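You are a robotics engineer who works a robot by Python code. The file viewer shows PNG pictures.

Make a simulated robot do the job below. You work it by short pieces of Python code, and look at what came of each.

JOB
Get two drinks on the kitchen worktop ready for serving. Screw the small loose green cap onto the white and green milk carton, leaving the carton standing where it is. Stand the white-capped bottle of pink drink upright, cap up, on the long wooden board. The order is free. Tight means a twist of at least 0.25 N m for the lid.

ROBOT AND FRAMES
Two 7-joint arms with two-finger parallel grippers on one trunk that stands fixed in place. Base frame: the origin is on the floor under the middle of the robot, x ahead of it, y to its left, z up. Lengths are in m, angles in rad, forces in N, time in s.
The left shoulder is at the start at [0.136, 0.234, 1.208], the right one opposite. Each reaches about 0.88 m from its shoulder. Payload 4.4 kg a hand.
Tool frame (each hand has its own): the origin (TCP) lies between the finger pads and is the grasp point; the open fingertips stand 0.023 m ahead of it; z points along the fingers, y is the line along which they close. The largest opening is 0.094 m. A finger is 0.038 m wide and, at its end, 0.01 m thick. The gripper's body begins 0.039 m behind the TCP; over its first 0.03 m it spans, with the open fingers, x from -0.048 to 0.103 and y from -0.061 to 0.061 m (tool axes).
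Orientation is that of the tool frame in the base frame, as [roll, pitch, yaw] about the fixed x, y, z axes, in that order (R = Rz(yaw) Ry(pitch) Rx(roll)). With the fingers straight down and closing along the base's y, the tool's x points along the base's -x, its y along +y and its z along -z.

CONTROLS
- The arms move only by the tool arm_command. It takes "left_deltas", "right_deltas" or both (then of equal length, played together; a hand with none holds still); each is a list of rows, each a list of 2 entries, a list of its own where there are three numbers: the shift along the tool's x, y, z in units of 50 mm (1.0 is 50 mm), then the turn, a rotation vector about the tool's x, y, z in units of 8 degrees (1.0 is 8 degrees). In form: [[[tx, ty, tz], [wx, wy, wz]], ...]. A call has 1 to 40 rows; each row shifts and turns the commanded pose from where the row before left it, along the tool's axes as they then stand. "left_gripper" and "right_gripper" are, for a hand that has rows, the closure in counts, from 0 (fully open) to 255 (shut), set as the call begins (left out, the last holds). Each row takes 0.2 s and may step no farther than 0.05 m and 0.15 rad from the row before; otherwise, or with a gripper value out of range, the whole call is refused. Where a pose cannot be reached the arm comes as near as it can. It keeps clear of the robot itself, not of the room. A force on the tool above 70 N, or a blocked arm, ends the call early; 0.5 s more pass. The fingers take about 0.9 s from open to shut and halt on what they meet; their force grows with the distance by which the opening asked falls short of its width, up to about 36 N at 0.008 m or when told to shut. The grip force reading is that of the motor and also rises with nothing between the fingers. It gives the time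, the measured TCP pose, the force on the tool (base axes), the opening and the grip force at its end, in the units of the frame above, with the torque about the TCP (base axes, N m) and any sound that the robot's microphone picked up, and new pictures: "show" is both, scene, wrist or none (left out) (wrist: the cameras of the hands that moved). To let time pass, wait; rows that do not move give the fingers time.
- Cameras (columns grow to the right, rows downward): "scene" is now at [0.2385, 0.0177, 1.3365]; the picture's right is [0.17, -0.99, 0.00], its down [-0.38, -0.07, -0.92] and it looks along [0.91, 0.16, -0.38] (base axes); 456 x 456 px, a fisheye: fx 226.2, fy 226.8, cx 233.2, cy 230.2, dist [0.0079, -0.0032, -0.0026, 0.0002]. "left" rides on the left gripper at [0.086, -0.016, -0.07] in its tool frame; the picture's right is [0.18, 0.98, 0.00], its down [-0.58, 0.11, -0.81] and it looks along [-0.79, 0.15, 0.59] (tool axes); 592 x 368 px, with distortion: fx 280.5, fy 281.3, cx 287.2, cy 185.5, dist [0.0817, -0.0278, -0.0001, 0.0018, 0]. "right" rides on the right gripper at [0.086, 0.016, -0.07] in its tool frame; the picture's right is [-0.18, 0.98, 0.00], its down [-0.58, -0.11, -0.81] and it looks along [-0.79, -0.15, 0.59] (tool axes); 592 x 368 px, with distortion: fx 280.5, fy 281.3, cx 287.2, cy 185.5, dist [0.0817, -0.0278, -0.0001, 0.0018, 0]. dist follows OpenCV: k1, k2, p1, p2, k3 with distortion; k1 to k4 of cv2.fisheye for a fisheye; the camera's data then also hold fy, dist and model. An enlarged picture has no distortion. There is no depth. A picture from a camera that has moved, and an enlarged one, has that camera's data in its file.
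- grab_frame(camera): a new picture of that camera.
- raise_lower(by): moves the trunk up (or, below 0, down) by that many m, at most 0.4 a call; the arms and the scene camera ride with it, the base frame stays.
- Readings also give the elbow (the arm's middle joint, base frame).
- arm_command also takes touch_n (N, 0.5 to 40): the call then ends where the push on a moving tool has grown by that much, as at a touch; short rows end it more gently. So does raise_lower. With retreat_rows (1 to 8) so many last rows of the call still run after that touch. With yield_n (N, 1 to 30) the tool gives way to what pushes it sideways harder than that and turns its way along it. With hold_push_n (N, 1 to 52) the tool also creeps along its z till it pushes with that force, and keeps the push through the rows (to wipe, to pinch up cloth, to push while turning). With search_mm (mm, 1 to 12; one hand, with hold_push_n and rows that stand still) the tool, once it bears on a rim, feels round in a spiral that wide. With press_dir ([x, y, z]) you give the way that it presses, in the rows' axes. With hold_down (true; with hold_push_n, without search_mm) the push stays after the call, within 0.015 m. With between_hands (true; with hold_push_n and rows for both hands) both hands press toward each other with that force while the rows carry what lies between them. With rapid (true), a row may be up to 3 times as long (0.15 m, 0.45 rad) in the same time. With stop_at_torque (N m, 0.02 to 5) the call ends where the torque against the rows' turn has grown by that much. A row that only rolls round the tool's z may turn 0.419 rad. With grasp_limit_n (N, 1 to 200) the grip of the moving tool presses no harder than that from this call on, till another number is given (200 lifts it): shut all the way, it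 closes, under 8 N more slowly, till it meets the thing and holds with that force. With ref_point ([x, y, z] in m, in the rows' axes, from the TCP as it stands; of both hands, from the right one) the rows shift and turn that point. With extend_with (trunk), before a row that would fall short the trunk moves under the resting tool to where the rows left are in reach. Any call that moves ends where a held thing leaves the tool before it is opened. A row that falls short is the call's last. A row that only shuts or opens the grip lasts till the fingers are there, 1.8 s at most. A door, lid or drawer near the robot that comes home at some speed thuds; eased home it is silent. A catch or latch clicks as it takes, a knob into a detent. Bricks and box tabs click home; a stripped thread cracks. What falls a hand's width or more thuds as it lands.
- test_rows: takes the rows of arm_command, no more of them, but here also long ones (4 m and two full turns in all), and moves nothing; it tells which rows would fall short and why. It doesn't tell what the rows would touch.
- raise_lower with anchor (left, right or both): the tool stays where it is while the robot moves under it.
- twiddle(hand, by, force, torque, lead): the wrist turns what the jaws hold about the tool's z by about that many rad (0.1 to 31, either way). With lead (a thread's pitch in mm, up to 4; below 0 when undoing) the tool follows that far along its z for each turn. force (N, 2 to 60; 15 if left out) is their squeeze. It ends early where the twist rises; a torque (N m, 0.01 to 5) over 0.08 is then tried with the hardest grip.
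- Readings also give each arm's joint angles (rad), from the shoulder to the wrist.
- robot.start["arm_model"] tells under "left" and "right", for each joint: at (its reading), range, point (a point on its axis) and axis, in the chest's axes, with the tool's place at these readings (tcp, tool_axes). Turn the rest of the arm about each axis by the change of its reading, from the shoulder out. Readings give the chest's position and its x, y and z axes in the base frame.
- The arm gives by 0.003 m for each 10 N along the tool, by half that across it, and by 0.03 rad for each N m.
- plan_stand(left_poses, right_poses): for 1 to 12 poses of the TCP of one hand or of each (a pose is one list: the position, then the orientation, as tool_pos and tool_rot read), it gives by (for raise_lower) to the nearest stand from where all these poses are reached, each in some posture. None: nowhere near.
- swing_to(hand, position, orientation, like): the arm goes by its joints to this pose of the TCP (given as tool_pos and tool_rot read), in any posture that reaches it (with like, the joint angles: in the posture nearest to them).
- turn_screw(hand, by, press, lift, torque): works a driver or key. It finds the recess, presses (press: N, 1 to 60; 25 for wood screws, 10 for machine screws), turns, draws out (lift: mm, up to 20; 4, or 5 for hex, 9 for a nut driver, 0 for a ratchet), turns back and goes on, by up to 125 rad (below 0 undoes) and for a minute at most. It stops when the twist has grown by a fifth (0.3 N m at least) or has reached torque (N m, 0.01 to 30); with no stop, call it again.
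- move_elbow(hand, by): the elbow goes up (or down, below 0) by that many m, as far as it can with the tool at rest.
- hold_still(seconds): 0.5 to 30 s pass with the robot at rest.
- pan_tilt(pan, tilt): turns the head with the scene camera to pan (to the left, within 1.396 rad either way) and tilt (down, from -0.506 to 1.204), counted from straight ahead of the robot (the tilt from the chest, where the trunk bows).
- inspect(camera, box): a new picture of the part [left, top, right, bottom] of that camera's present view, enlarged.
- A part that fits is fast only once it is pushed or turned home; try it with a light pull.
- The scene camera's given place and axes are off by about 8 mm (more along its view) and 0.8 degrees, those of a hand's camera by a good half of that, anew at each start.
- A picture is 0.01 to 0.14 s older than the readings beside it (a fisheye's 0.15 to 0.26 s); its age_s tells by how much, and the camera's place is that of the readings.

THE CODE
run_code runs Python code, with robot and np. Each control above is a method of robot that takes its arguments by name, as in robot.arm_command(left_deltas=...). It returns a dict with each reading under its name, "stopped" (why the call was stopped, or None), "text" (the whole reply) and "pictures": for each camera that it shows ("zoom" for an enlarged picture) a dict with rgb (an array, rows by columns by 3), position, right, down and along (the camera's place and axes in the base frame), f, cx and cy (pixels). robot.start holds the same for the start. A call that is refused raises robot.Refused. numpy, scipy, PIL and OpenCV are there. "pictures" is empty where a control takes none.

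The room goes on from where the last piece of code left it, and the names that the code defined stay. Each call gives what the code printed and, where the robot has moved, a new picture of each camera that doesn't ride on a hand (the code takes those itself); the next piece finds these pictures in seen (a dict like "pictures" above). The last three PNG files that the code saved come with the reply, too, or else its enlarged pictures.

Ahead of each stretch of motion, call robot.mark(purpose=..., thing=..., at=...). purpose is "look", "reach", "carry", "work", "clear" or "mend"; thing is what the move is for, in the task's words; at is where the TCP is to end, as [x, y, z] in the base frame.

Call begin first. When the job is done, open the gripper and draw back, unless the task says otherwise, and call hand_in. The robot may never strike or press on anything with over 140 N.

Request:
begin()

```text
The code runs in /workdir/runs/start0.
t: 0.0
left_tool_pos: [0.3785, 0.2603, 1.388]
left_tool_rot: [3.141, -0.002, -3.14]
left_force: [-0.3, 0.0, 0.6]
left_torque: [0.0, 0.02, 0.02]
left_width: 0.0941
left_gripper_force: 0.0
left_joint angles: [2.323, 1.595, -1.086, 2.08, -0.691, 2.011, -1.883]
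left_elbow: [0.2649, 0.542, 1.3796]
right_tool_pos: [0.459, -0.0113, 1.3153]
right_tool_rot: [3.142, 0.0, 3.141]
right_force: [-0.2, 0.5, -0.7]
right_torque: [0.01, 0.0, -0.02]
right_width: 0.0939
right_gripper_force: 0.0
right_joint angles: [2.166, 0.86, -1.042, 1.881, -1.004, 1.817, -1.504]
right_elbow: [0.4576, -0.3428, 1.3752]
trunk travel left (down, up): [-0.191, 0.198]
chest position: [0.0941, -0.0006, 1.1828]
chest axes: [[0.9702, 0.0002, -0.2424], [-0.0002, 1.0, 0.0], [0.2424, 0.0, 0.9702]]
head pan, tilt: [0.173, 0.391]
at 0 s; pictures: scene
```

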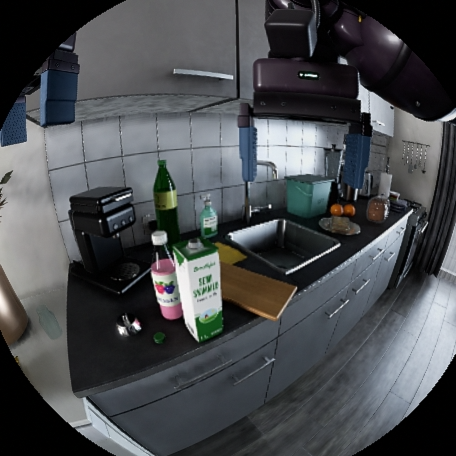

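```python
import numpy as np, cv2
from PIL import Image
print(robot.start.keys())
for k,v in robot.start.items():
    if k!='pictures': print(k,v)
for k,v in robot.start['pictures'].items():
    print(k,{a:b for a,b in v.items() if a!='rgb'})
z1=robot.inspect(camera='scene',box=[100,210,310,370])
print({a:b for a,b in z1['pictures']['zoom'].items() if a!='rgb'}, z1['pictures']['zoom']['rgb'].shape)
z2=robot.inspect(camera='scene',box=[140,215,230,305])
z3=robot.inspect(camera='scene',box=[135,275,230,360])
```

```text
dict_keys(['stopped', 'text', 't', 'left_tool_pos', 'left_tool_rot', 'left_force', 'left_torque', 'left_width', 'left_gripper_force', 'left_joint angles', 'left_elbow', 'right_tool_pos', 'right_tool_rot', 'right_force', 'right_torque', 'right_width', 'right_gripper_force', 'right_joint angles', 'right_elbow', 'trunk travel left (down, up)', 'chest position', 'chest axes', 'head pan, tilt', 'pictures', 'arm_model'])
stopped None
text t: 0.0
left_tool_pos: [0.3785, 0.2603, 1.388]
left_tool_rot: [3.141, -0.002, -3.14]
left_force: [-0.3, 0.0, 0.6]
left_torque: [0.0, 0.02, 0.02]
left_width: 0.0941
left_gripper_force: 0.0
left_joint angles: [2.323, 1.595, -1.086, 2.08, -0.691, 2.011, -1.883]
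left_elbow: [0.2649, 0.542, 1.3796]
right_tool_pos: [0.459, -0.0113, 1.3153]
right_tool_rot: [3.142, 0.0, 3.141]
right_force: [-0.2, 0.5, -0.7]
right_torque: [0.01, 0.0, -0.02]
right_width: 0.0939
right_gripper_force: 0.0
right_joint angles: [2.166, 0.86, -1.042, 1.881, -1.004, 1.817, -1.504]
right_elbow: [0.4576, -0.3428, 1.3752]
trunk travel left (down, up): [-0.191, 0.198]
chest position: [0.0941, -0.0006, 1.1828]
chest axes: [[0.9702, 0.0002, -0.2424], [-0.0002, 1.0, 0.0], [0.2424, 0.0, 0.9702]]
head pan, tilt: [0.173, 0.391]
t 0.0
left_tool_pos [0.3785, 0.2603, 1.388]
left_tool_rot [3.141, -0.002, -3.14]
left_force [-0.3, 0.0, 0.6]
left_torque [0.0, 0.02, 0.02]
left_width 0.0941
left_gripper_force 0.0
left_joint angles [2.323, 1.595, -1.086, 2.08, -0.691, 2.011, -1.883]
left_elbow [0.2649, 0.542, 1.3796]
right_tool_pos [0.459, -0.0113, 1.3153]
right_tool_rot [3.142, 0.0, 3.141]
right_force [-0.2, 0.5, -0.7]
right_torque [0.01, 0.0, -0.02]
right_width 0.0939
right_gripper_force 0.0
right_joint angles [2.166, 0.86, -1.042, 1.881, -1.004, 1.817, -1.504]
right_elbow [0.4576, -0.3428, 1.3752]
trunk travel left (down, up) [-0.191, 0.198]
chest position [0.0941, -0.0006, 1.1828]
chest axes [[0.9702, 0.0002, -0.2424], [-0.0002, 1.0, 0.0], [0.2424, 0.0, 0.9702]]
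head pan, tilt [0.173, 0.391]
arm_model {'left': {'at': [2.32268, 1.59453, -1.08542, 2.08096, -0.69167, 2.00992, -1.88269], 'range': [[-1.15192, 2.96706], [-0.40143, 2.56563], [-2.56563, 2.56563], [0.03491, 2.51327], [-2.86234, 2.86234], [-2.00713, 2.00713], [-3.00197, 3.00197]], 'point': [[0.02, 0.1708, 0.0], [0.036, 0.2339, 0.0351], [0.0583, 0.331, 0.0871], [0.1201, 0.5415, 0.2339], [0.1488, 0.4624, 0.3123], [0.1881, 0.2601, 0.4253], [0.2014, 0.26, 0.372]], 'axis': [[0.0, -0.9553, -0.2955], [-0.6831, -0.2158, 0.6977], [-0.1992, -0.8641, -0.4623], [0.932, -0.0212, -0.3619], [-0.1671, 0.8608, -0.4807], [0.923, 0.3079, 0.2306], [-0.2426, 0.0007, 0.9701]], 'slides': [False, False, False, False, False, False, False], 'tcp': [0.2274, 0.26, 0.2681], 'tool_axes': [[-0.9701, -0.0011, -0.2426], [-0.0009, 1.0, -0.0009], [0.2426, -0.0007, -0.9701]]}, 'right': {'at': [2.16526, 0.86045, -1.04231, 1.88181, -1.00322, 1.81671, -1.50378], 'range': [[-1.15192, 2.96706], [-0.40143, 2.56563], [-2.56563, 2.56563], [0.03491, 2.51327], [-2.86234, 2.86234], [-2.00713, 2.00713], [-3.00197, 3.00197]], 'point': [[0.02, -0.1708, 0.0], [0.0381, -0.2347, 0.0326], [0.1169, -0.276, 0.1011], [0.3039, -0.3439, 0.2746], [0.3126, -0.2392, 0.3217], [0.284, -0.0118, 0.3736], [0.2974, -0.0118, 0.3203]], 'axis': [[0.0, -0.9553, 0.2955], [0.5601, -0.2448, -0.7914], [0.7017, -0.3676, 0.6103], [-0.7057, -0.241, 0.6663], [-0.1216, 0.9676, 0.2212], [-0.9679, -0.0662, -0.2424], [0.2429, 0.0006, -0.9701]], 'slides': [False, False, False, False, False, False, False], 'tcp': [0.3234, -0.0117, 0.2165], 'tool_axes': [[-0.9701, 0.0008, -0.2429], [0.0006, 1.0, 0.0007], [0.2429, 0.0006, -0.9701]]}}
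scene {'position': array([0.2385, 0.0177, 1.3365]), 'right': array([ 0.1722, -0.9851,  0.    ]), 'down': array([-0.376 , -0.0658, -0.9243]), 'along': array([ 0.9104,  0.1592, -0.3818]), 'f': 226.2, 'cx': 233.2, 'cy': 230.2, 'fy': 226.8, 'dist': array([ 0.0079, -0.0032, -0.0026,  0.0002]), 'model': 'fisheye', 'age_s': 0.202}
right {'position': array([0.3735, 0.0041, 1.3836]), 'right': array([0.185 , 0.9828, 0.0015]), 'down': array([ 0.5811, -0.1106,  0.8062]), 'along': array([ 0.7925, -0.1483, -0.5916]), 'f': 280.5, 'cx': 287.2, 'cy': 185.5, 'fy': 281.3, 'dist': array([ 0.0817, -0.0278, -0.0001,  0.0018,  0.    ]), 'model': 'radial', 'age_s': 0.029}
left {'position': array([0.2924, 0.2436, 1.458 ]), 'right': array([-1.859e-01,  9.826e-01,  2.000e-04]), 'down': array([0.5802, 0.1097, 0.8071]), 'along': array([ 0.793 ,  0.1501, -0.5905]), 'f': 280.5, 'cx': 287.2, 'cy': 185.5, 'fy': 281.3, 'dist': array([ 0.0817, -0.0278, -0.0001,  0.0018,  0.    ]), 'model': 'radial', 'age_s': 0.03}
{'position': array([0.2385, 0.0177, 1.3365]), 'right': array([ 0.1722, -0.9851,  0.    ]), 'down': array([-0.376 , -0.0658, -0.9243]), 'along': array([ 0.9104,  0.1592, -0.3818]), 'f': 382.0, 'cx': 300.0, 'cy': 90.0, 'age_s': 0.202} (456, 456, 3)
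at 0 s; pictures: 002_zoom.png, 003_zoom.png, 004_zoom.png
```

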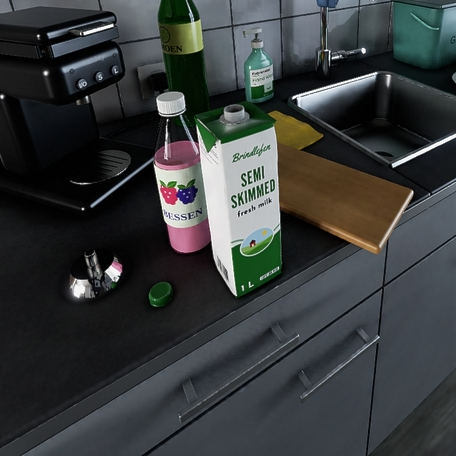

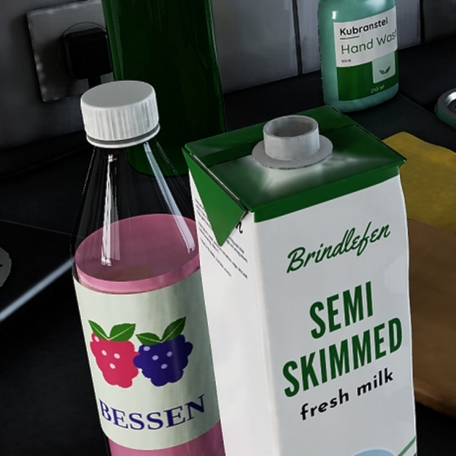

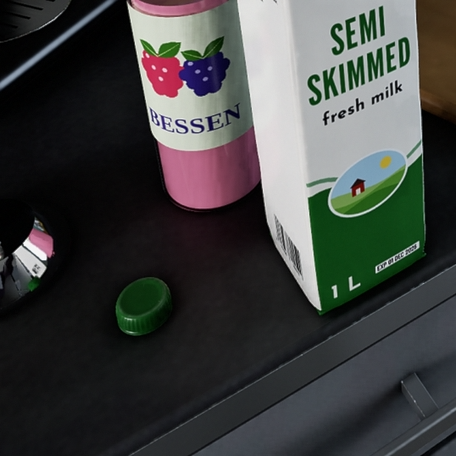

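```python
def save(p,name,s=1):
    im=Image.fromarray(p['rgb'] if isinstance(p,dict) else p)
    if s!=1: im=im.resize((int(im.width*s),int(im.height*s)),Image.LANCZOS)
    im.save(name)
L0=robot.grab_frame(camera='left')['pictures']['left']
R0=robot.grab_frame(camera='right')['pictures']['right']
S0=robot.grab_frame(camera='scene')['pictures']['scene']
save(L0,'L0.png',2);save(R0,'R0.png',2);save(S0,'S0.png',2)
```

```text
at 0 s; pictures: L0.png, R0.png, S0.png
```

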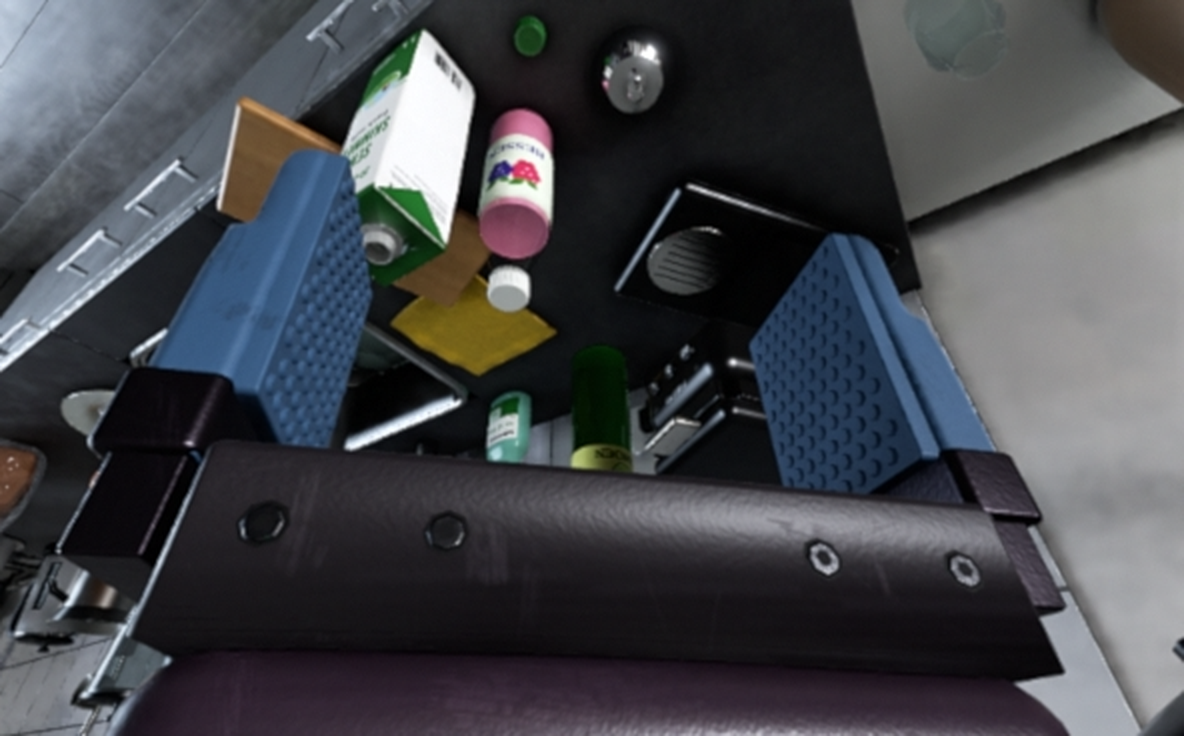

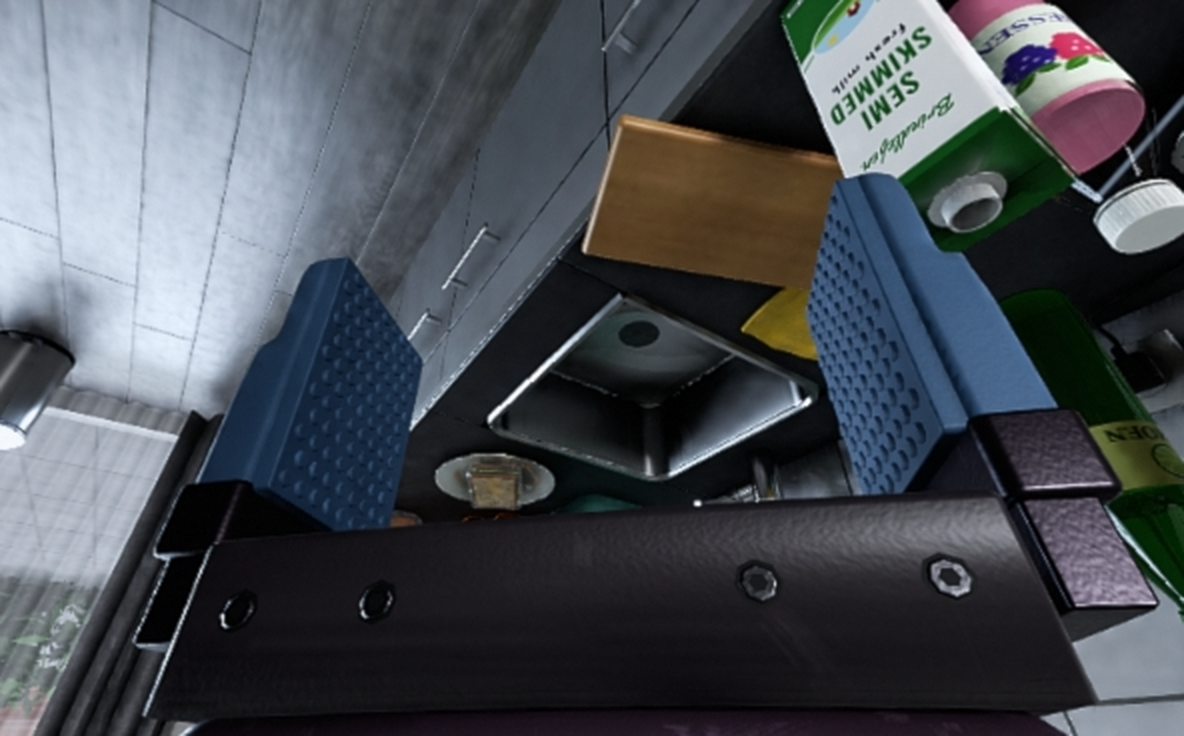

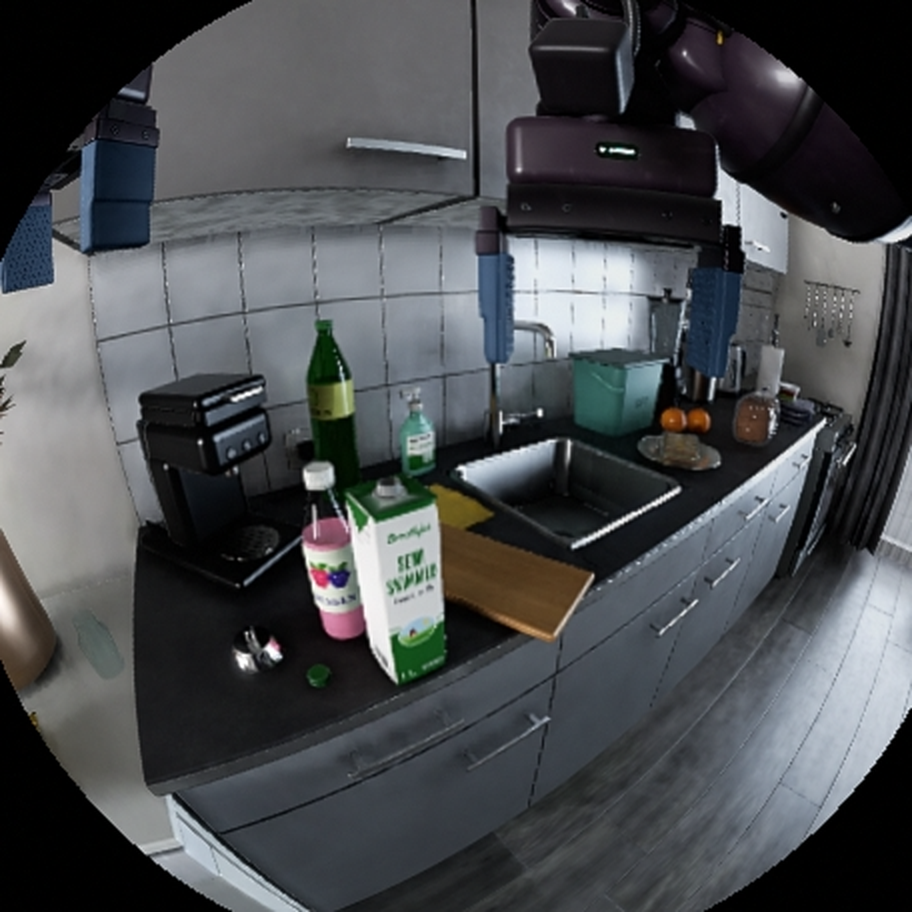

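```python
def ray(p,u,v):
    fx=p['f'];fy=p.get('fy',fx)
    K=np.array([[fx,0,p['cx']],[0,fy,p['cy']],[0,0,1.]])
    pt=np.array([[[u,v]]],float)
    m=p.get('model')
    if m=='fisheye': x,y=cv2.fisheye.undistortPoints(pt,K,np.array(p['dist'],float))[0,0]
    elif m is not None and 'dist' in p: x,y=cv2.undistortPoints(pt,K,np.array(p['dist'],float))[0,0]
    else: x,y=(u-p['cx'])/fx,(v-p['cy'])/fy
    d=x*np.array(p['right'])+y*np.array(p['down'])+np.array(p['along'])
    return np.array(p['position'],float),d/np.linalg.norm(d)
def tri(*obs):
    A=np.zeros((3,3));b=np.zeros(3);rs=[]
    for p,u,v in obs:
        o,d=ray(p,u,v);M=np.eye(3)-np.outer(d,d);A+=M;b+=M@o;rs.append((o,M))
    X=np.linalg.solve(A,b)
    return X.round(4),[round(float(np.linalg.norm(M@(X-o))),4) for o,M in rs]
def onz(p,u,v,z):
    o,d=ray(p,u,v);return o+d*(z-o[2])/d[2]
def proj(p,X):
    X=np.atleast_2d(np.array(X,float))-p['position']
    c=np.stack([X@p['right'],X@p['down'],X@p['along']],1)
    fx=p['f'];fy=p.get('fy',fx)
    K=np.array([[fx,0,p['cx']],[0,fy,p['cy']],[0,0,1.]])
    m=p.get('model')
    if m=='fisheye': return cv2.fisheye.projectPoints(c[None],np.zeros(3),np.zeros(3),K,np.array(p['dist'],float))[0][0]
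    d=np.array(p['dist'],float) if m else np.zeros(5)
    return cv2.projectPoints(c,np.zeros(3),np.zeros(3),K,d)[0][:,0]
def zoom(cam,box):
    return robot.inspect(camera=cam,box=[int(b) for b in box])['pictures']['zoom']
ZS1=z1['pictures']['zoom'];ZS2=z2['pictures']['zoom'];ZS3=z3['pictures']['zoom']
ZL1=zoom('left',[160,60,290,170]);ZL2=zoom('left',[190,0,340,100]);ZR1=zoom('right',[430,30,592,150])
for z in (ZL1,ZL2,ZR1): print(z['rgb'].shape,z['f'],z['cx'],z['cy'])
save(ZL1,'a.png',2);save(ZL2,'b.png',2);save(ZR1,'c.png',2)
```

```text
(373, 592, 3) 968.8 507.9 425.8
(373, 592, 3) 1094.7 381.3 701.1
(373, 592, 3) 901.5 -332.9 480.4
at 0 s; pictures: a.png, b.png, c.png
```

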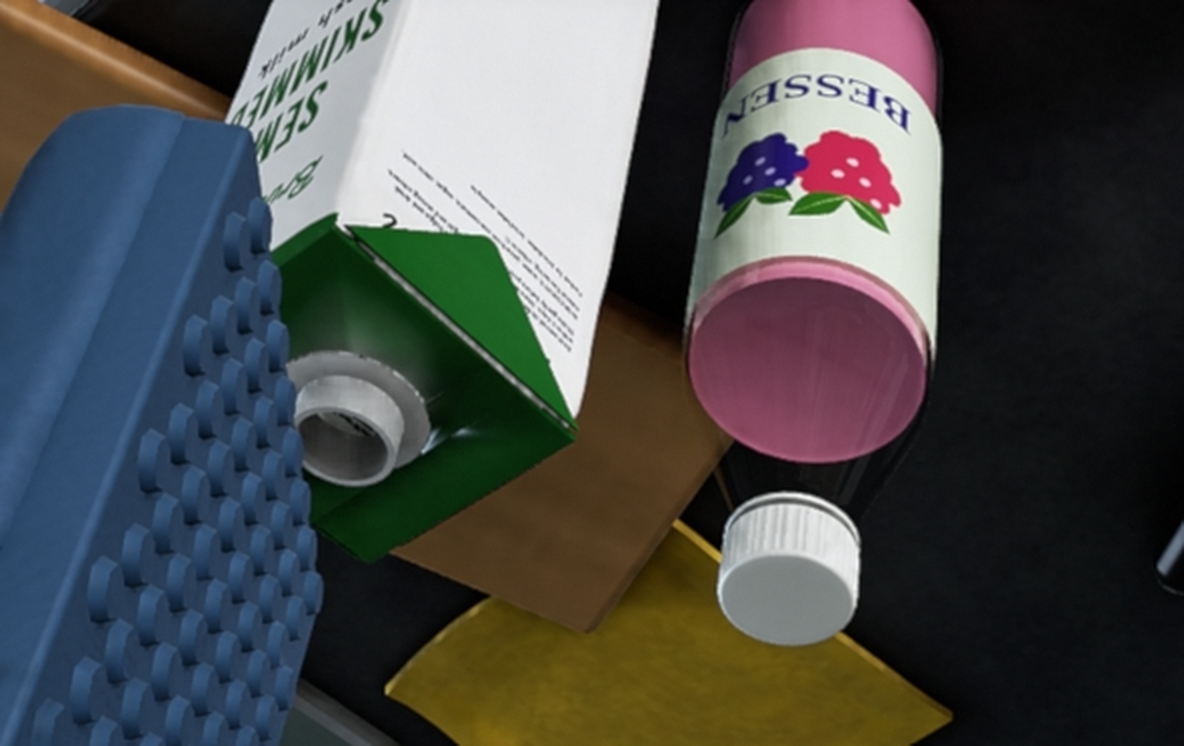

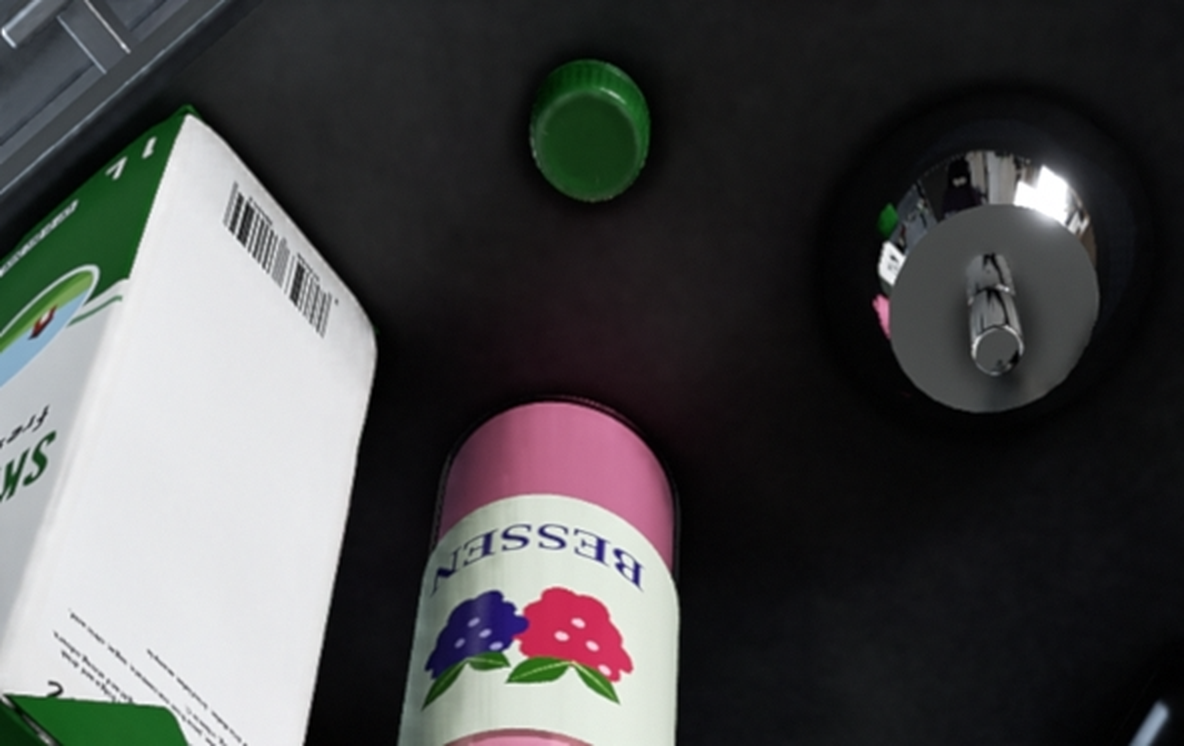

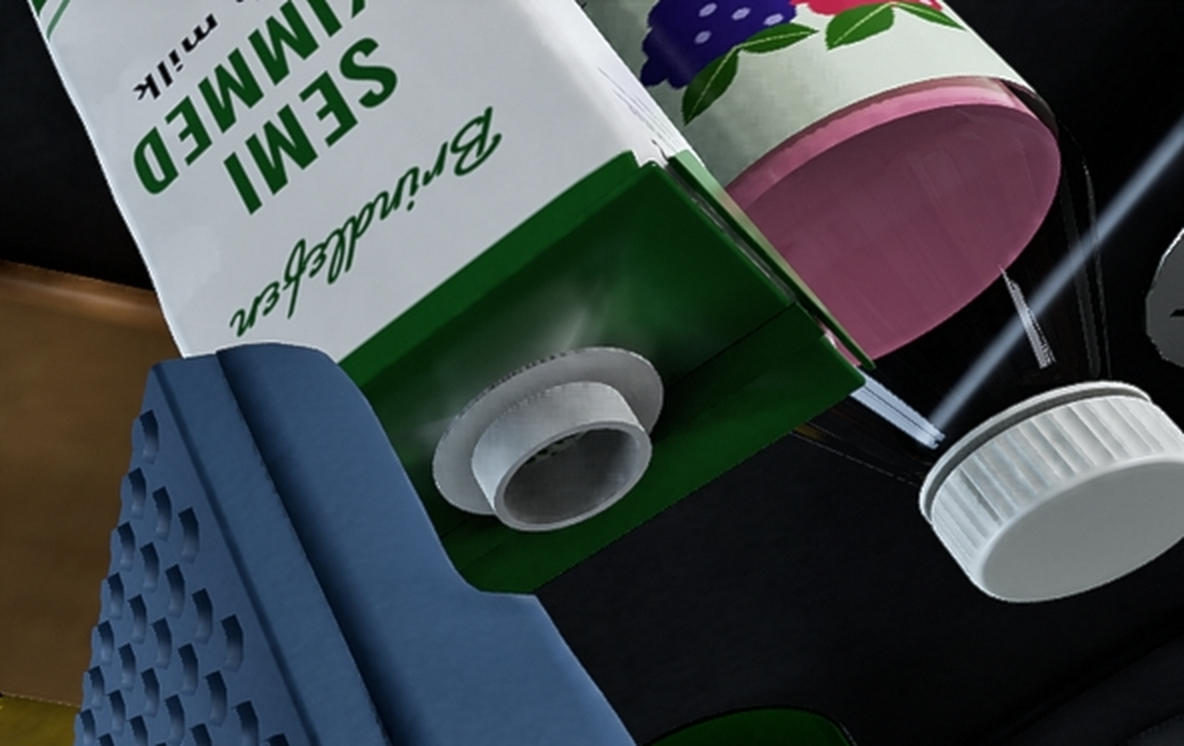

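```python
def h(p,u,v,s=2): return (p,(u+.5)/s-.5,(v+.5)/s-.5)
print('neck top',tri(h(ZL1,341,447),h(ZR1,573,476),(ZS2,291,126.5)))
print('neck top LR',tri(h(ZL1,341,447),h(ZR1,573,476)))
print('bottle cap top',tri(h(ZL1,787,599),h(ZR1,1094,529),(ZS2,117.5,94.5)))
print('bottle cap top LR',tri(h(ZL1,787,599),h(ZR1,1094,529)))
print('green cap top',tri(h(ZL2,590,146),(ZS3,142,298)))
print('carton top near corner',tri(h(ZL1,340,226),h(ZR1,652,165),(ZS2,250,209)))
print('carton top left corner',tri(h(ZL1,576,438),h(ZR1,864,381),(ZS2,185,146)))
print('carton top far corner',tri(h(ZL1,369,562),(ZS2,329,105)))
print('carton bottom near corner',tri(h(ZL2,188,106),(ZS3,321,315)))
print('board c1',tri(h(L0,243,98),h(R0,624,117),(ZS1,380,248)))
print('board c2',tri(h(L0,217,208),h(R0,583,251),(ZS1,413,191)))
print('board c3',[onz(*h(ZL1,590,632),z) for z in (.91,.93)])
print('tamper top',tri(h(ZL2,997,350),(ZS1,89,253)))
```

```text
neck top (array([0.5852, 0.1554, 1.1609]), [0.0046, 0.0025, 0.0067])
neck top LR (array([0.5844, 0.1585, 1.1586]), [0.0012, 0.0012])
bottle cap top (array([0.6214, 0.249 , 1.1523]), [0.0044, 0.0029, 0.007])
bottle cap top LR (array([0.62  , 0.2522, 1.1508]), [0.0009, 0.0009])
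green cap top (array([0.5353, 0.2457, 0.9315]), [0.0059, 0.0059])
carton top near corner (array([0.5415, 0.1564, 1.148 ]), [0.0051, 0.0019, 0.0067])
carton top left corner (array([0.5853, 0.201 , 1.1487]), [0.0046, 0.0025, 0.0066])
carton top far corner (array([0.636 , 0.1542, 1.1465]), [0.0058, 0.0058])
carton bottom near corner (array([0.548 , 0.1536, 0.9229]), [0.0063, 0.0063])
board c1 (array([ 0.6261, -0.0077,  0.9513]), [0.0086, 0.0056, 0.0139])
board c2 (array([ 0.752 , -0.0628,  0.9568]), [0.0053, 0.0054, 0.0106])
board c3 [array([0.90929304, 0.1805065 , 0.91      ]), array([0.88677869, 0.18280918, 0.93      ])]
tamper top (array([0.5483, 0.3442, 0.962 ]), [0.0054, 0.0054])
at 0 s; pictures: none, as the robot has not moved
```

```python
zt=0.918
e=[onz(*h(S0,u,v),zt) for u,v in [(148,785),(330,705),(480,650),(700,520)]]
print(np.round(e,3))
d=e[3]-e[0];d/=np.linalg.norm(d);n=np.array([-d[1],d[0],0]);print(d,n)
w=onz(*h(S0,275,492),zt);print('wall',w,(w-e[0])@n)
D=(w-e[0])@n
def onplane(p,u,v,P,n):
    o,dd=ray(p,u,v);return o+dd*((P-o)@n)/(dd@n)
b=onplane(*h(S0,300,228),w,n);print('cupboard bottom',b)
for uv in [(300,190),(420,192)]:
    q=onz(*h(S0,*uv),b[2]);print(q,(q-e[0])@n)
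print('coffee',[onz(*h(S0,u,v),zt+.01).round(3) for u,v in [(240,588),(303,538),(140,535)]])
a=zoom('scene',[225,0,425,200]);b_=zoom('scene',[0,10,130,160]);ZS4=zoom('scene',[205,230,310,330])
ZSg=a;ZSl=b_
def gam(p,g=0.55): return (255*(p['rgb']/255.)**g).astype(np.uint8)
save(gam(a),'a.png',2);save(gam(b_),'b.png',2);save(gam(ZS4,.8),'c.png',2)
```

```text
[[ 0.329  0.364  0.918]
 [ 0.51   0.22   0.918]
 [ 0.635  0.071  0.918]
 [ 1.014 -0.316  0.918]]
[ 0.71007563 -0.70412542  0.        ] [0.70412542 0.71007563 0.        ]
wall [0.98850249 0.57599161 0.918     ] 0.6151566404446547
cupboard bottom [1.06539592 0.49974252 1.46621304]
[0.7487328  0.31471278 1.46621304] 0.2608009815541645
[0.85240249 0.18934873 1.46621304] 0.24477949116892367
coffee [array([0.66 , 0.439, 0.928]), array([0.818, 0.409, 0.928]), array([0.729, 0.753, 0.928])]
at 0 s; pictures: a.png, b.png, c.png
```

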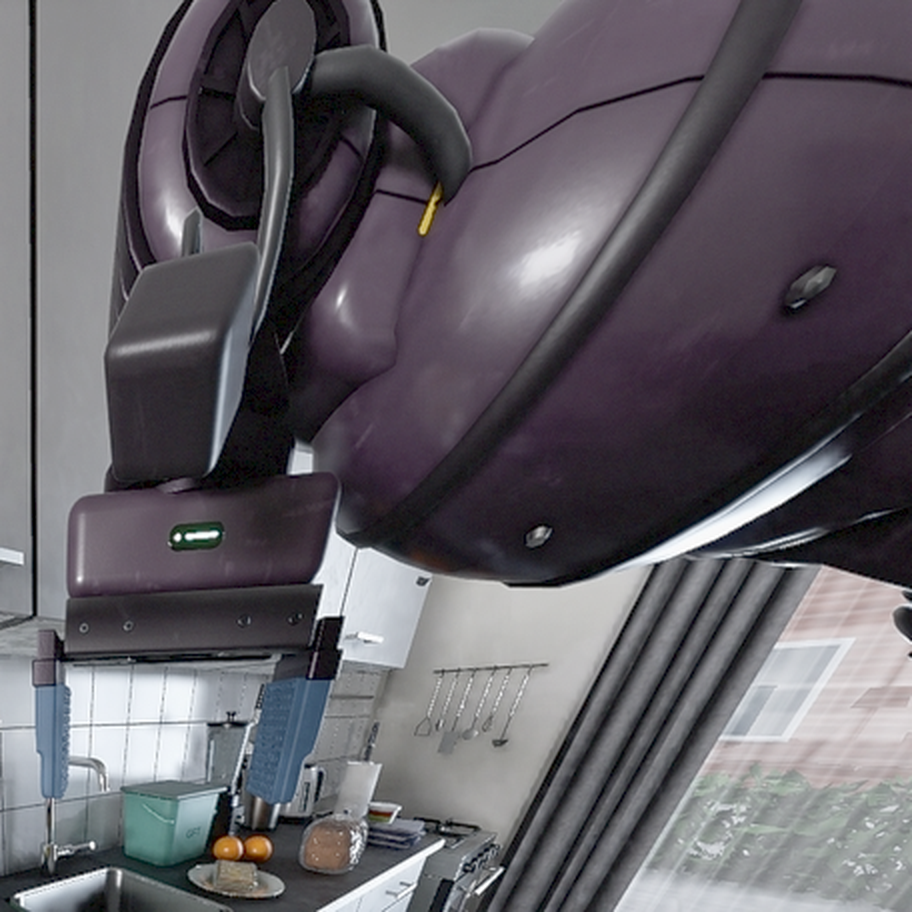

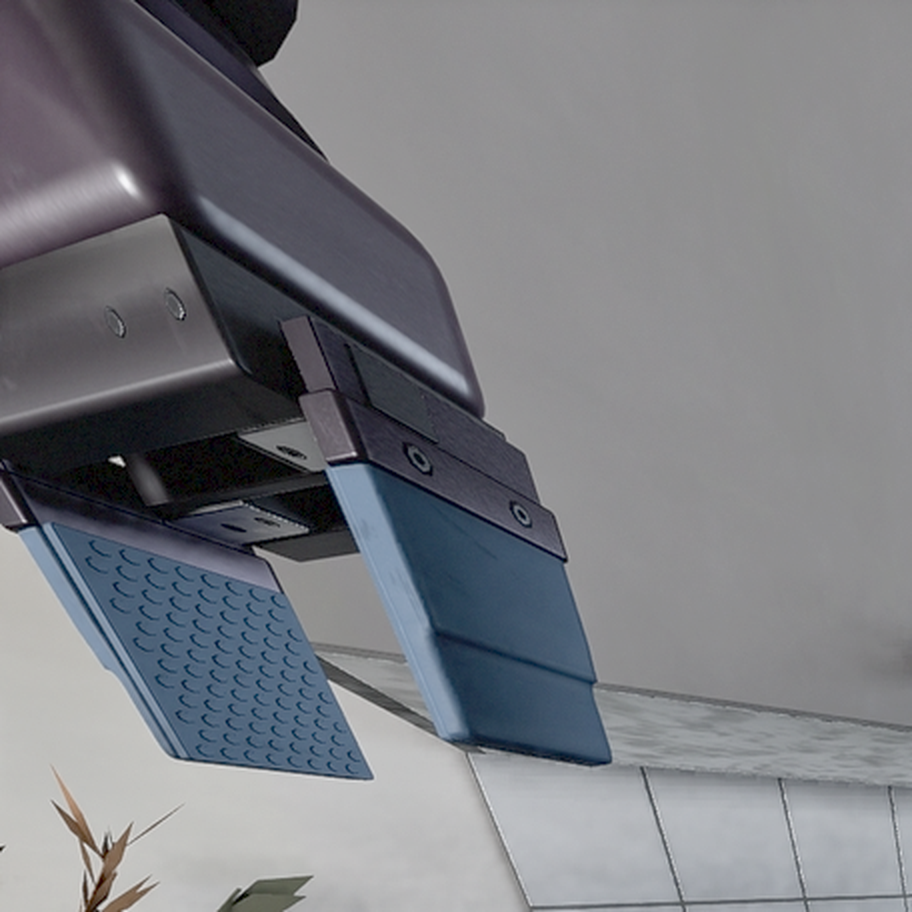

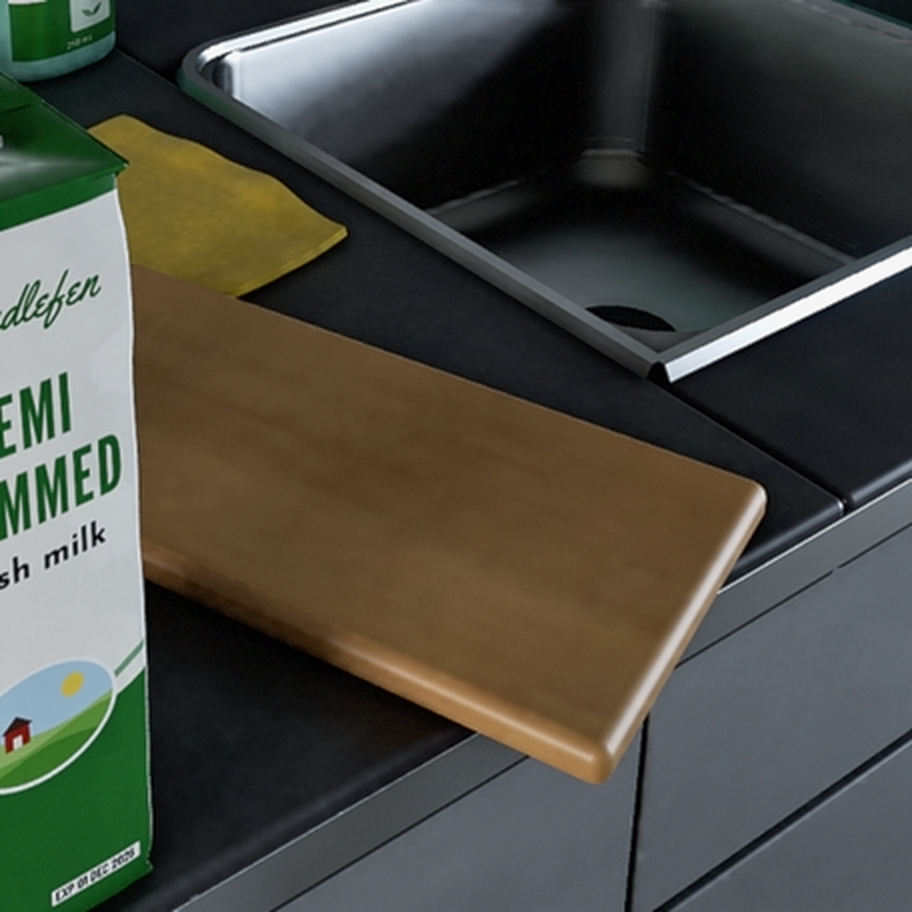

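```python
from scipy.spatial.transform import Rotation as Rot, Slerp
from scipy.interpolate import CubicSpline, PchipInterpolator
from scipy.optimize import least_squares
ST=dict(robot.start)
def upd(r):
    global ST
    for k,v in r.items():
        if k!='pictures': ST[k]=v
    return r
def pose(hand,st=None):
    st=st or ST
    return np.array(st[hand+'_tool_pos'],float),Rot.from_euler('xyz',st[hand+'_tool_rot'])
def down(yawdeg): return Rot.from_euler('xyz',[np.pi,0,np.radians(yawdeg)])
def torows(p,R,poses):
    rows=[]
    for q,Q in poses:
        t=R.inv().apply(np.array(q)-p)/0.05;w=(R.inv()*Q).as_rotvec()/np.radians(8)
        rows.append([t.tolist(),w.tolist()]);p,R=np.array(q),Q
    return rows
def ease(n,a=0.25):
    t=np.linspace(0,1,n+1)[1:];v=1/(1-a)
    return np.where(t<a,v*t*t/(2*a),np.where(t>1-a,1-v*(1-t)**2/(2*a),v*(t-a/2)))
def bez(P,s):
    P=[np.array(x,float) for x in P]
    while len(P)>1: P=[(1-s)*a+s*b for a,b in zip(P[:-1],P[1:])]
    return P[0]
def path(p,R,ctrl,Q,n,rspan=(0,1)):
    P=[p]+list(ctrl);ss=np.linspace(0,1,400);pts=np.array([bez(P,s) for s in ss])
    L=np.r_[0,np.cumsum(np.linalg.norm(np.diff(pts,axis=0),axis=1))]+ss*1e-9;L/=L[-1]
    rv=(R.inv()*Q).as_rotvec();out=[]
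    for e in ease(n):
        f=np.clip((e-rspan[0])/(rspan[1]-rspan[0]),0,1)
        out.append((bez(P,np.interp(e,L,ss)),R*Rot.from_rotvec(rv*f)))
    return out
def rowmax(rows): return round(max(np.linalg.norm(r[0]) for r in rows)*.05,4),round(max(np.linalg.norm(r[1]) for r in rows)*np.radians(8),3)
AM=robot.start['arm_model']
def fk(hand,q,st=None):
    st=st or ST;m=AM[hand];R=np.eye(3);t=np.zeros(3);pts=[]
    for i in range(7):
        a=np.array(m['axis'][i]);P=np.array(m['point'][i]);pts.append(R@P+t)
        Ri=Rot.from_rotvec(a/np.linalg.norm(a)*(q[i]-m['at'][i])).as_matrix()
        t=t+R@(P-Ri@P);R=R@Ri
    C=np.array(st['chest axes']).T;c=np.array(st['chest position'])
    return c+C@(R@np.array(m['tcp'])+t),C@R@TA[hand],np.array([c+C@x for x in pts])
TA={k:np.array(AM[k]['tool_axes']).T for k in AM}
for k in AM: print(fk(k,ST[k+'_joint angles'])[:2])
def iktrack(hand,poses,q=None):
    q=np.array(ST[hand+'_joint angles'] if q is None else q,float);rg=np.array(AM[hand]['range']);out=[]
    for p,R in poses:
        q0=np.clip(q,rg[:,0]+1e-4,rg[:,1]-1e-4)
        def f(x):
            a,B,_=fk(hand,x);return np.r_[(a-p)*100,Rot.from_matrix(R.as_matrix().T@B).as_rotvec()*30,(x-q0)*.3]
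        s=least_squares(f,q0,bounds=(rg[:,0],rg[:,1]));q=s.x;out.append((q,np.linalg.norm(s.fun[:6])))
    return out
print('c1',tri(h(L0,243,98),h(R0,624,117)),'c2',tri(h(L0,217,208),h(R0,583,251)))
for z in (.935,):
  print([onz(*o,z).round(3) for o in [h(ZS4,607,755),h(ZS4,763,484),h(L0,243,103),h(L0,217,208),h(R0,624,122),h(R0,583,251),h(ZL1,590,632),h(ZL1,612,305),h(ZL1,730,440)]])
p,R=pose('left')
P1=path(p,R,[[.56,.255,1.33],[.62,.252,1.215]],down(180),10)
P2=path(*P1[-1],[[.62,.252,1.153]],down(180),4)
P3=path(*P2[-1],[[.62,.252,1.24],[.76,.24,1.22],[.775,.10,1.18]],down(180),8)
P4=path(*P3[-1],[[.775,.1,1.3],[.535,.25,1.3],[.535,.25,1.2]],down(145),10)
P5=path(*P4[-1],[[.535,.25,.945]],down(145),8)
q=None
for P in (P1,P2,P3,P4,P5):
    o=iktrack('left',P,q);q=o[-1][0];print(q.round(2),round(max(x[1] for x in o),3),fk('left',q)[2][3].round(3))
print(robot.test_rows(left_deltas=torows(p,R,P1+P2+P3+P4+P5))['text'])
```

```text
(array([0.37966685, 0.25979208, 1.3879881 ]), array([[-9.99995975e-01, -1.78617250e-03, -8.04740637e-04],
       [-1.78819094e-03,  9.99999049e-01, -6.73356134e-04],
       [ 8.05264910e-04, -6.75183462e-04, -9.99996944e-01]]))
(array([ 0.46042723, -0.01202317,  1.31487299]), array([[-1.00006872e+00,  4.34190055e-04,  1.79846104e-03],
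       [ 4.89723224e-04,  9.99999926e-01,  9.85084237e-04],
       [-1.79848881e-03,  8.70705110e-04, -1.00006823e+00]]))
c1 (array([ 0.6265, -0.0029,  0.9435]), [0.0013, 0.0013]) c2 (array([ 0.7505, -0.0581,  0.9546]), [0.0, 0.0])
[array([ 0.655, -0.02 ,  0.935]), array([ 0.795, -0.078,  0.935]), array([ 0.636, -0.008,  0.935]), array([ 0.768, -0.07 ,  0.935]), array([ 0.637, -0.003,  0.935]), array([ 0.768, -0.061,  0.935]), array([0.881, 0.183, 0.935]), array([0.719, 0.189, 0.935]), array([0.771, 0.231, 0.935])]
[ 1.94  1.31 -1.31  1.75 -1.23  1.71 -2.25] 0.001 [0.381 0.498 1.32 ]
[ 1.85  1.32 -1.35  1.81 -1.3   1.59 -2.24] 0.0 [0.383 0.505 1.298]
[ 1.98  0.7  -1.38  0.99 -1.34  1.69 -2.42] 0.001 [0.498 0.303 1.295]
[ 1.89  1.46 -1.23  2.06 -1.18  1.67 -2.7 ] 0.001 [0.339 0.533 1.315]
[ 1.5   1.34 -1.45  2.13 -1.66  1.26 -2.61] 0.001 [0.369 0.535 1.215]
every row is in reach
at 0 s; pictures: scene
```

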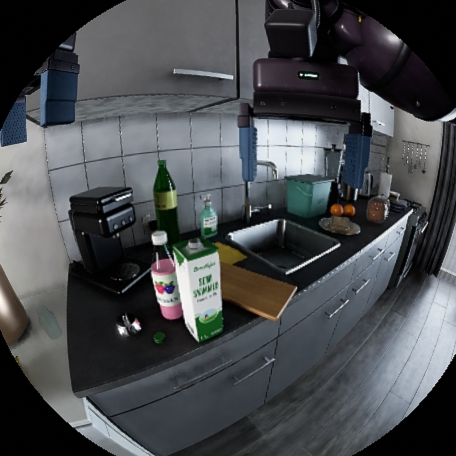

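```python
def cnt(w): return int(round(255*(1-w/0.094)))
robot.mark(purpose='reach',thing='white-capped bottle of pink drink',at=[0.62,0.252,1.153])
p,R=pose('left')
rows=torows(p,R,path(p,R,[[.52,.256,1.33],[.62,.252,1.28],[.62,.252,1.21]],down(180),11));print(rowmax(rows))
r=upd(robot.arm_command(left_deltas=rows,left_gripper=cnt(.06),show='wrist'));print(r['text'])
L1=r['pictures']['left'];ST1=dict(ST);save(L1,'L1.png',2)
```

```text
(np.float64(0.0381), np.float64(0.0))
t: 2.6
left_tool_pos: [0.6188, 0.251, 1.2101]
left_tool_rot: [3.141, -0.002, -3.14]
left_force: [-0.5, -0.1, 0.9]
left_torque: [-0.01, -0.01, 0.01]
left_width: 0.0602
left_gripper_force: 0.0
left_joint angles: [1.913, 1.307, -1.281, 1.749, -1.246, 1.71, -2.246]
left_elbow: [0.3826, 0.4976, 1.3106]
right_tool_pos: [0.4588, -0.0113, 1.3156]
right_tool_rot: [3.142, 0.002, 3.141]
right_force: [-0.4, -0.7, -0.4]
right_torque: [-0.01, -0.05, 0.01]
right_width: 0.0939
right_gripper_force: 0.1
right_joint angles: [2.166, 0.86, -1.042, 1.881, -1.004, 1.817, -1.504]
right_elbow: [0.4538, -0.3426, 1.3771]
left joints allow a turn about the tool's z of: [0.698, -5.411]
trunk travel left (down, up): [-0.191, 0.198]
chest position: [0.0941, -0.0006, 1.1828]
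chest axes: [[0.9702, -0.0001, -0.2423], [0.0, 1.0, 0.0], [0.2423, 0.0, 0.9702]]
head pan, tilt: [0.173, 0.391]
at 3 s; pictures: scene, L1.png
```

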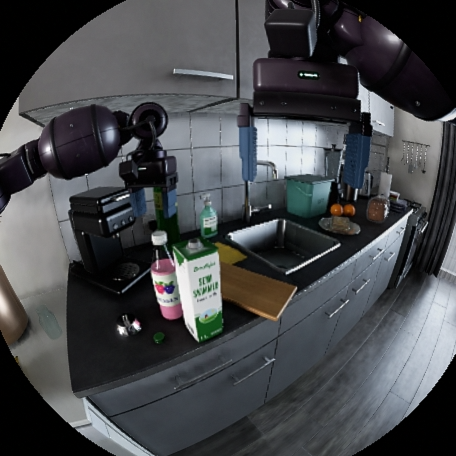

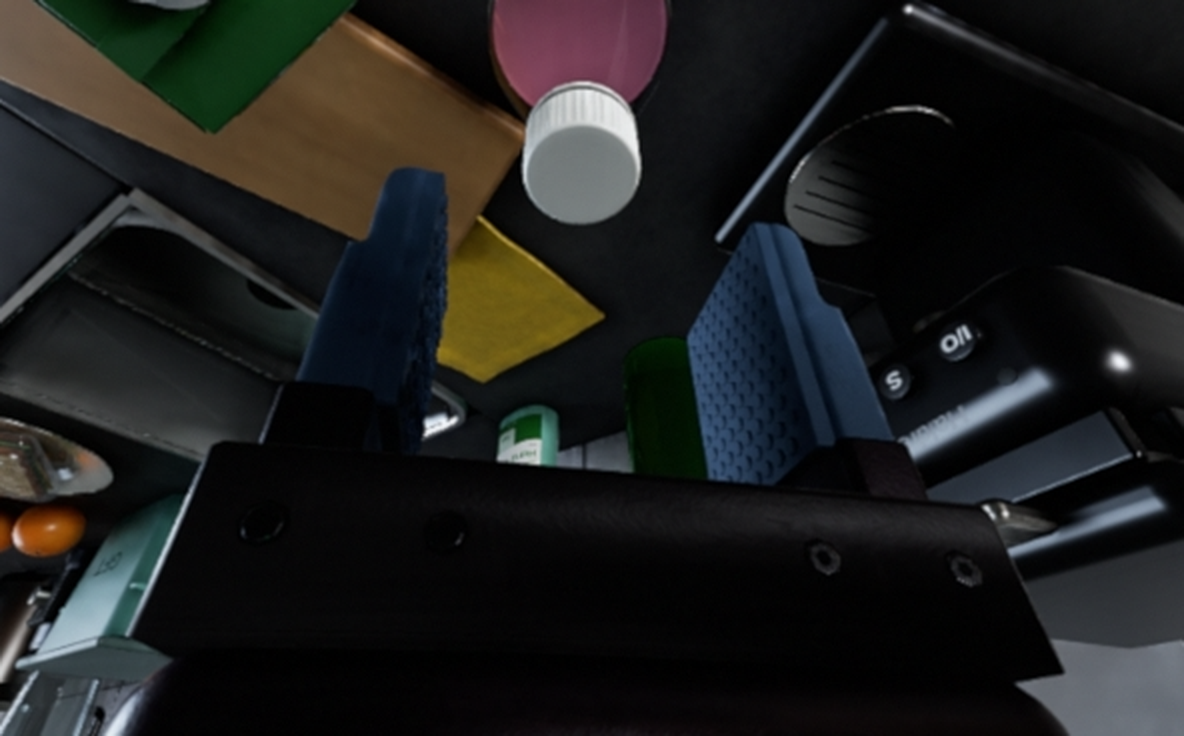

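```python
ZL3=zoom('left',[180,20,420,200])
ZS5=zoom('scene',[105,150,215,260])
ZS6=zoom('scene',[30,80,230,280])
ZR2=zoom('right',[470,40,592,260])
save(ZL3,'a.png',2);save(gam(ZS5,.7),'b.png',2);save(gam(ZS6,.6),'c.png',2)
print(tri(h(ZL1,787,599),h(L1,582,172)))
print(tri(h(ZL1,787,599),h(L1,582,172),h(ZR1,1094,529)))
print('far corner',tri(h(ZL1,369,562),h(L1,213,133)))
```

```text
(array([0.6203, 0.2523, 1.1493]), [0.0, 0.0])
(array([0.6196, 0.2521, 1.1509]), [0.0007, 0.0003, 0.001])
far corner (array([0.6337, 0.1573, 1.1416]), [0.0003, 0.0003])
at 3 s; pictures: a.png, b.png, c.png
```

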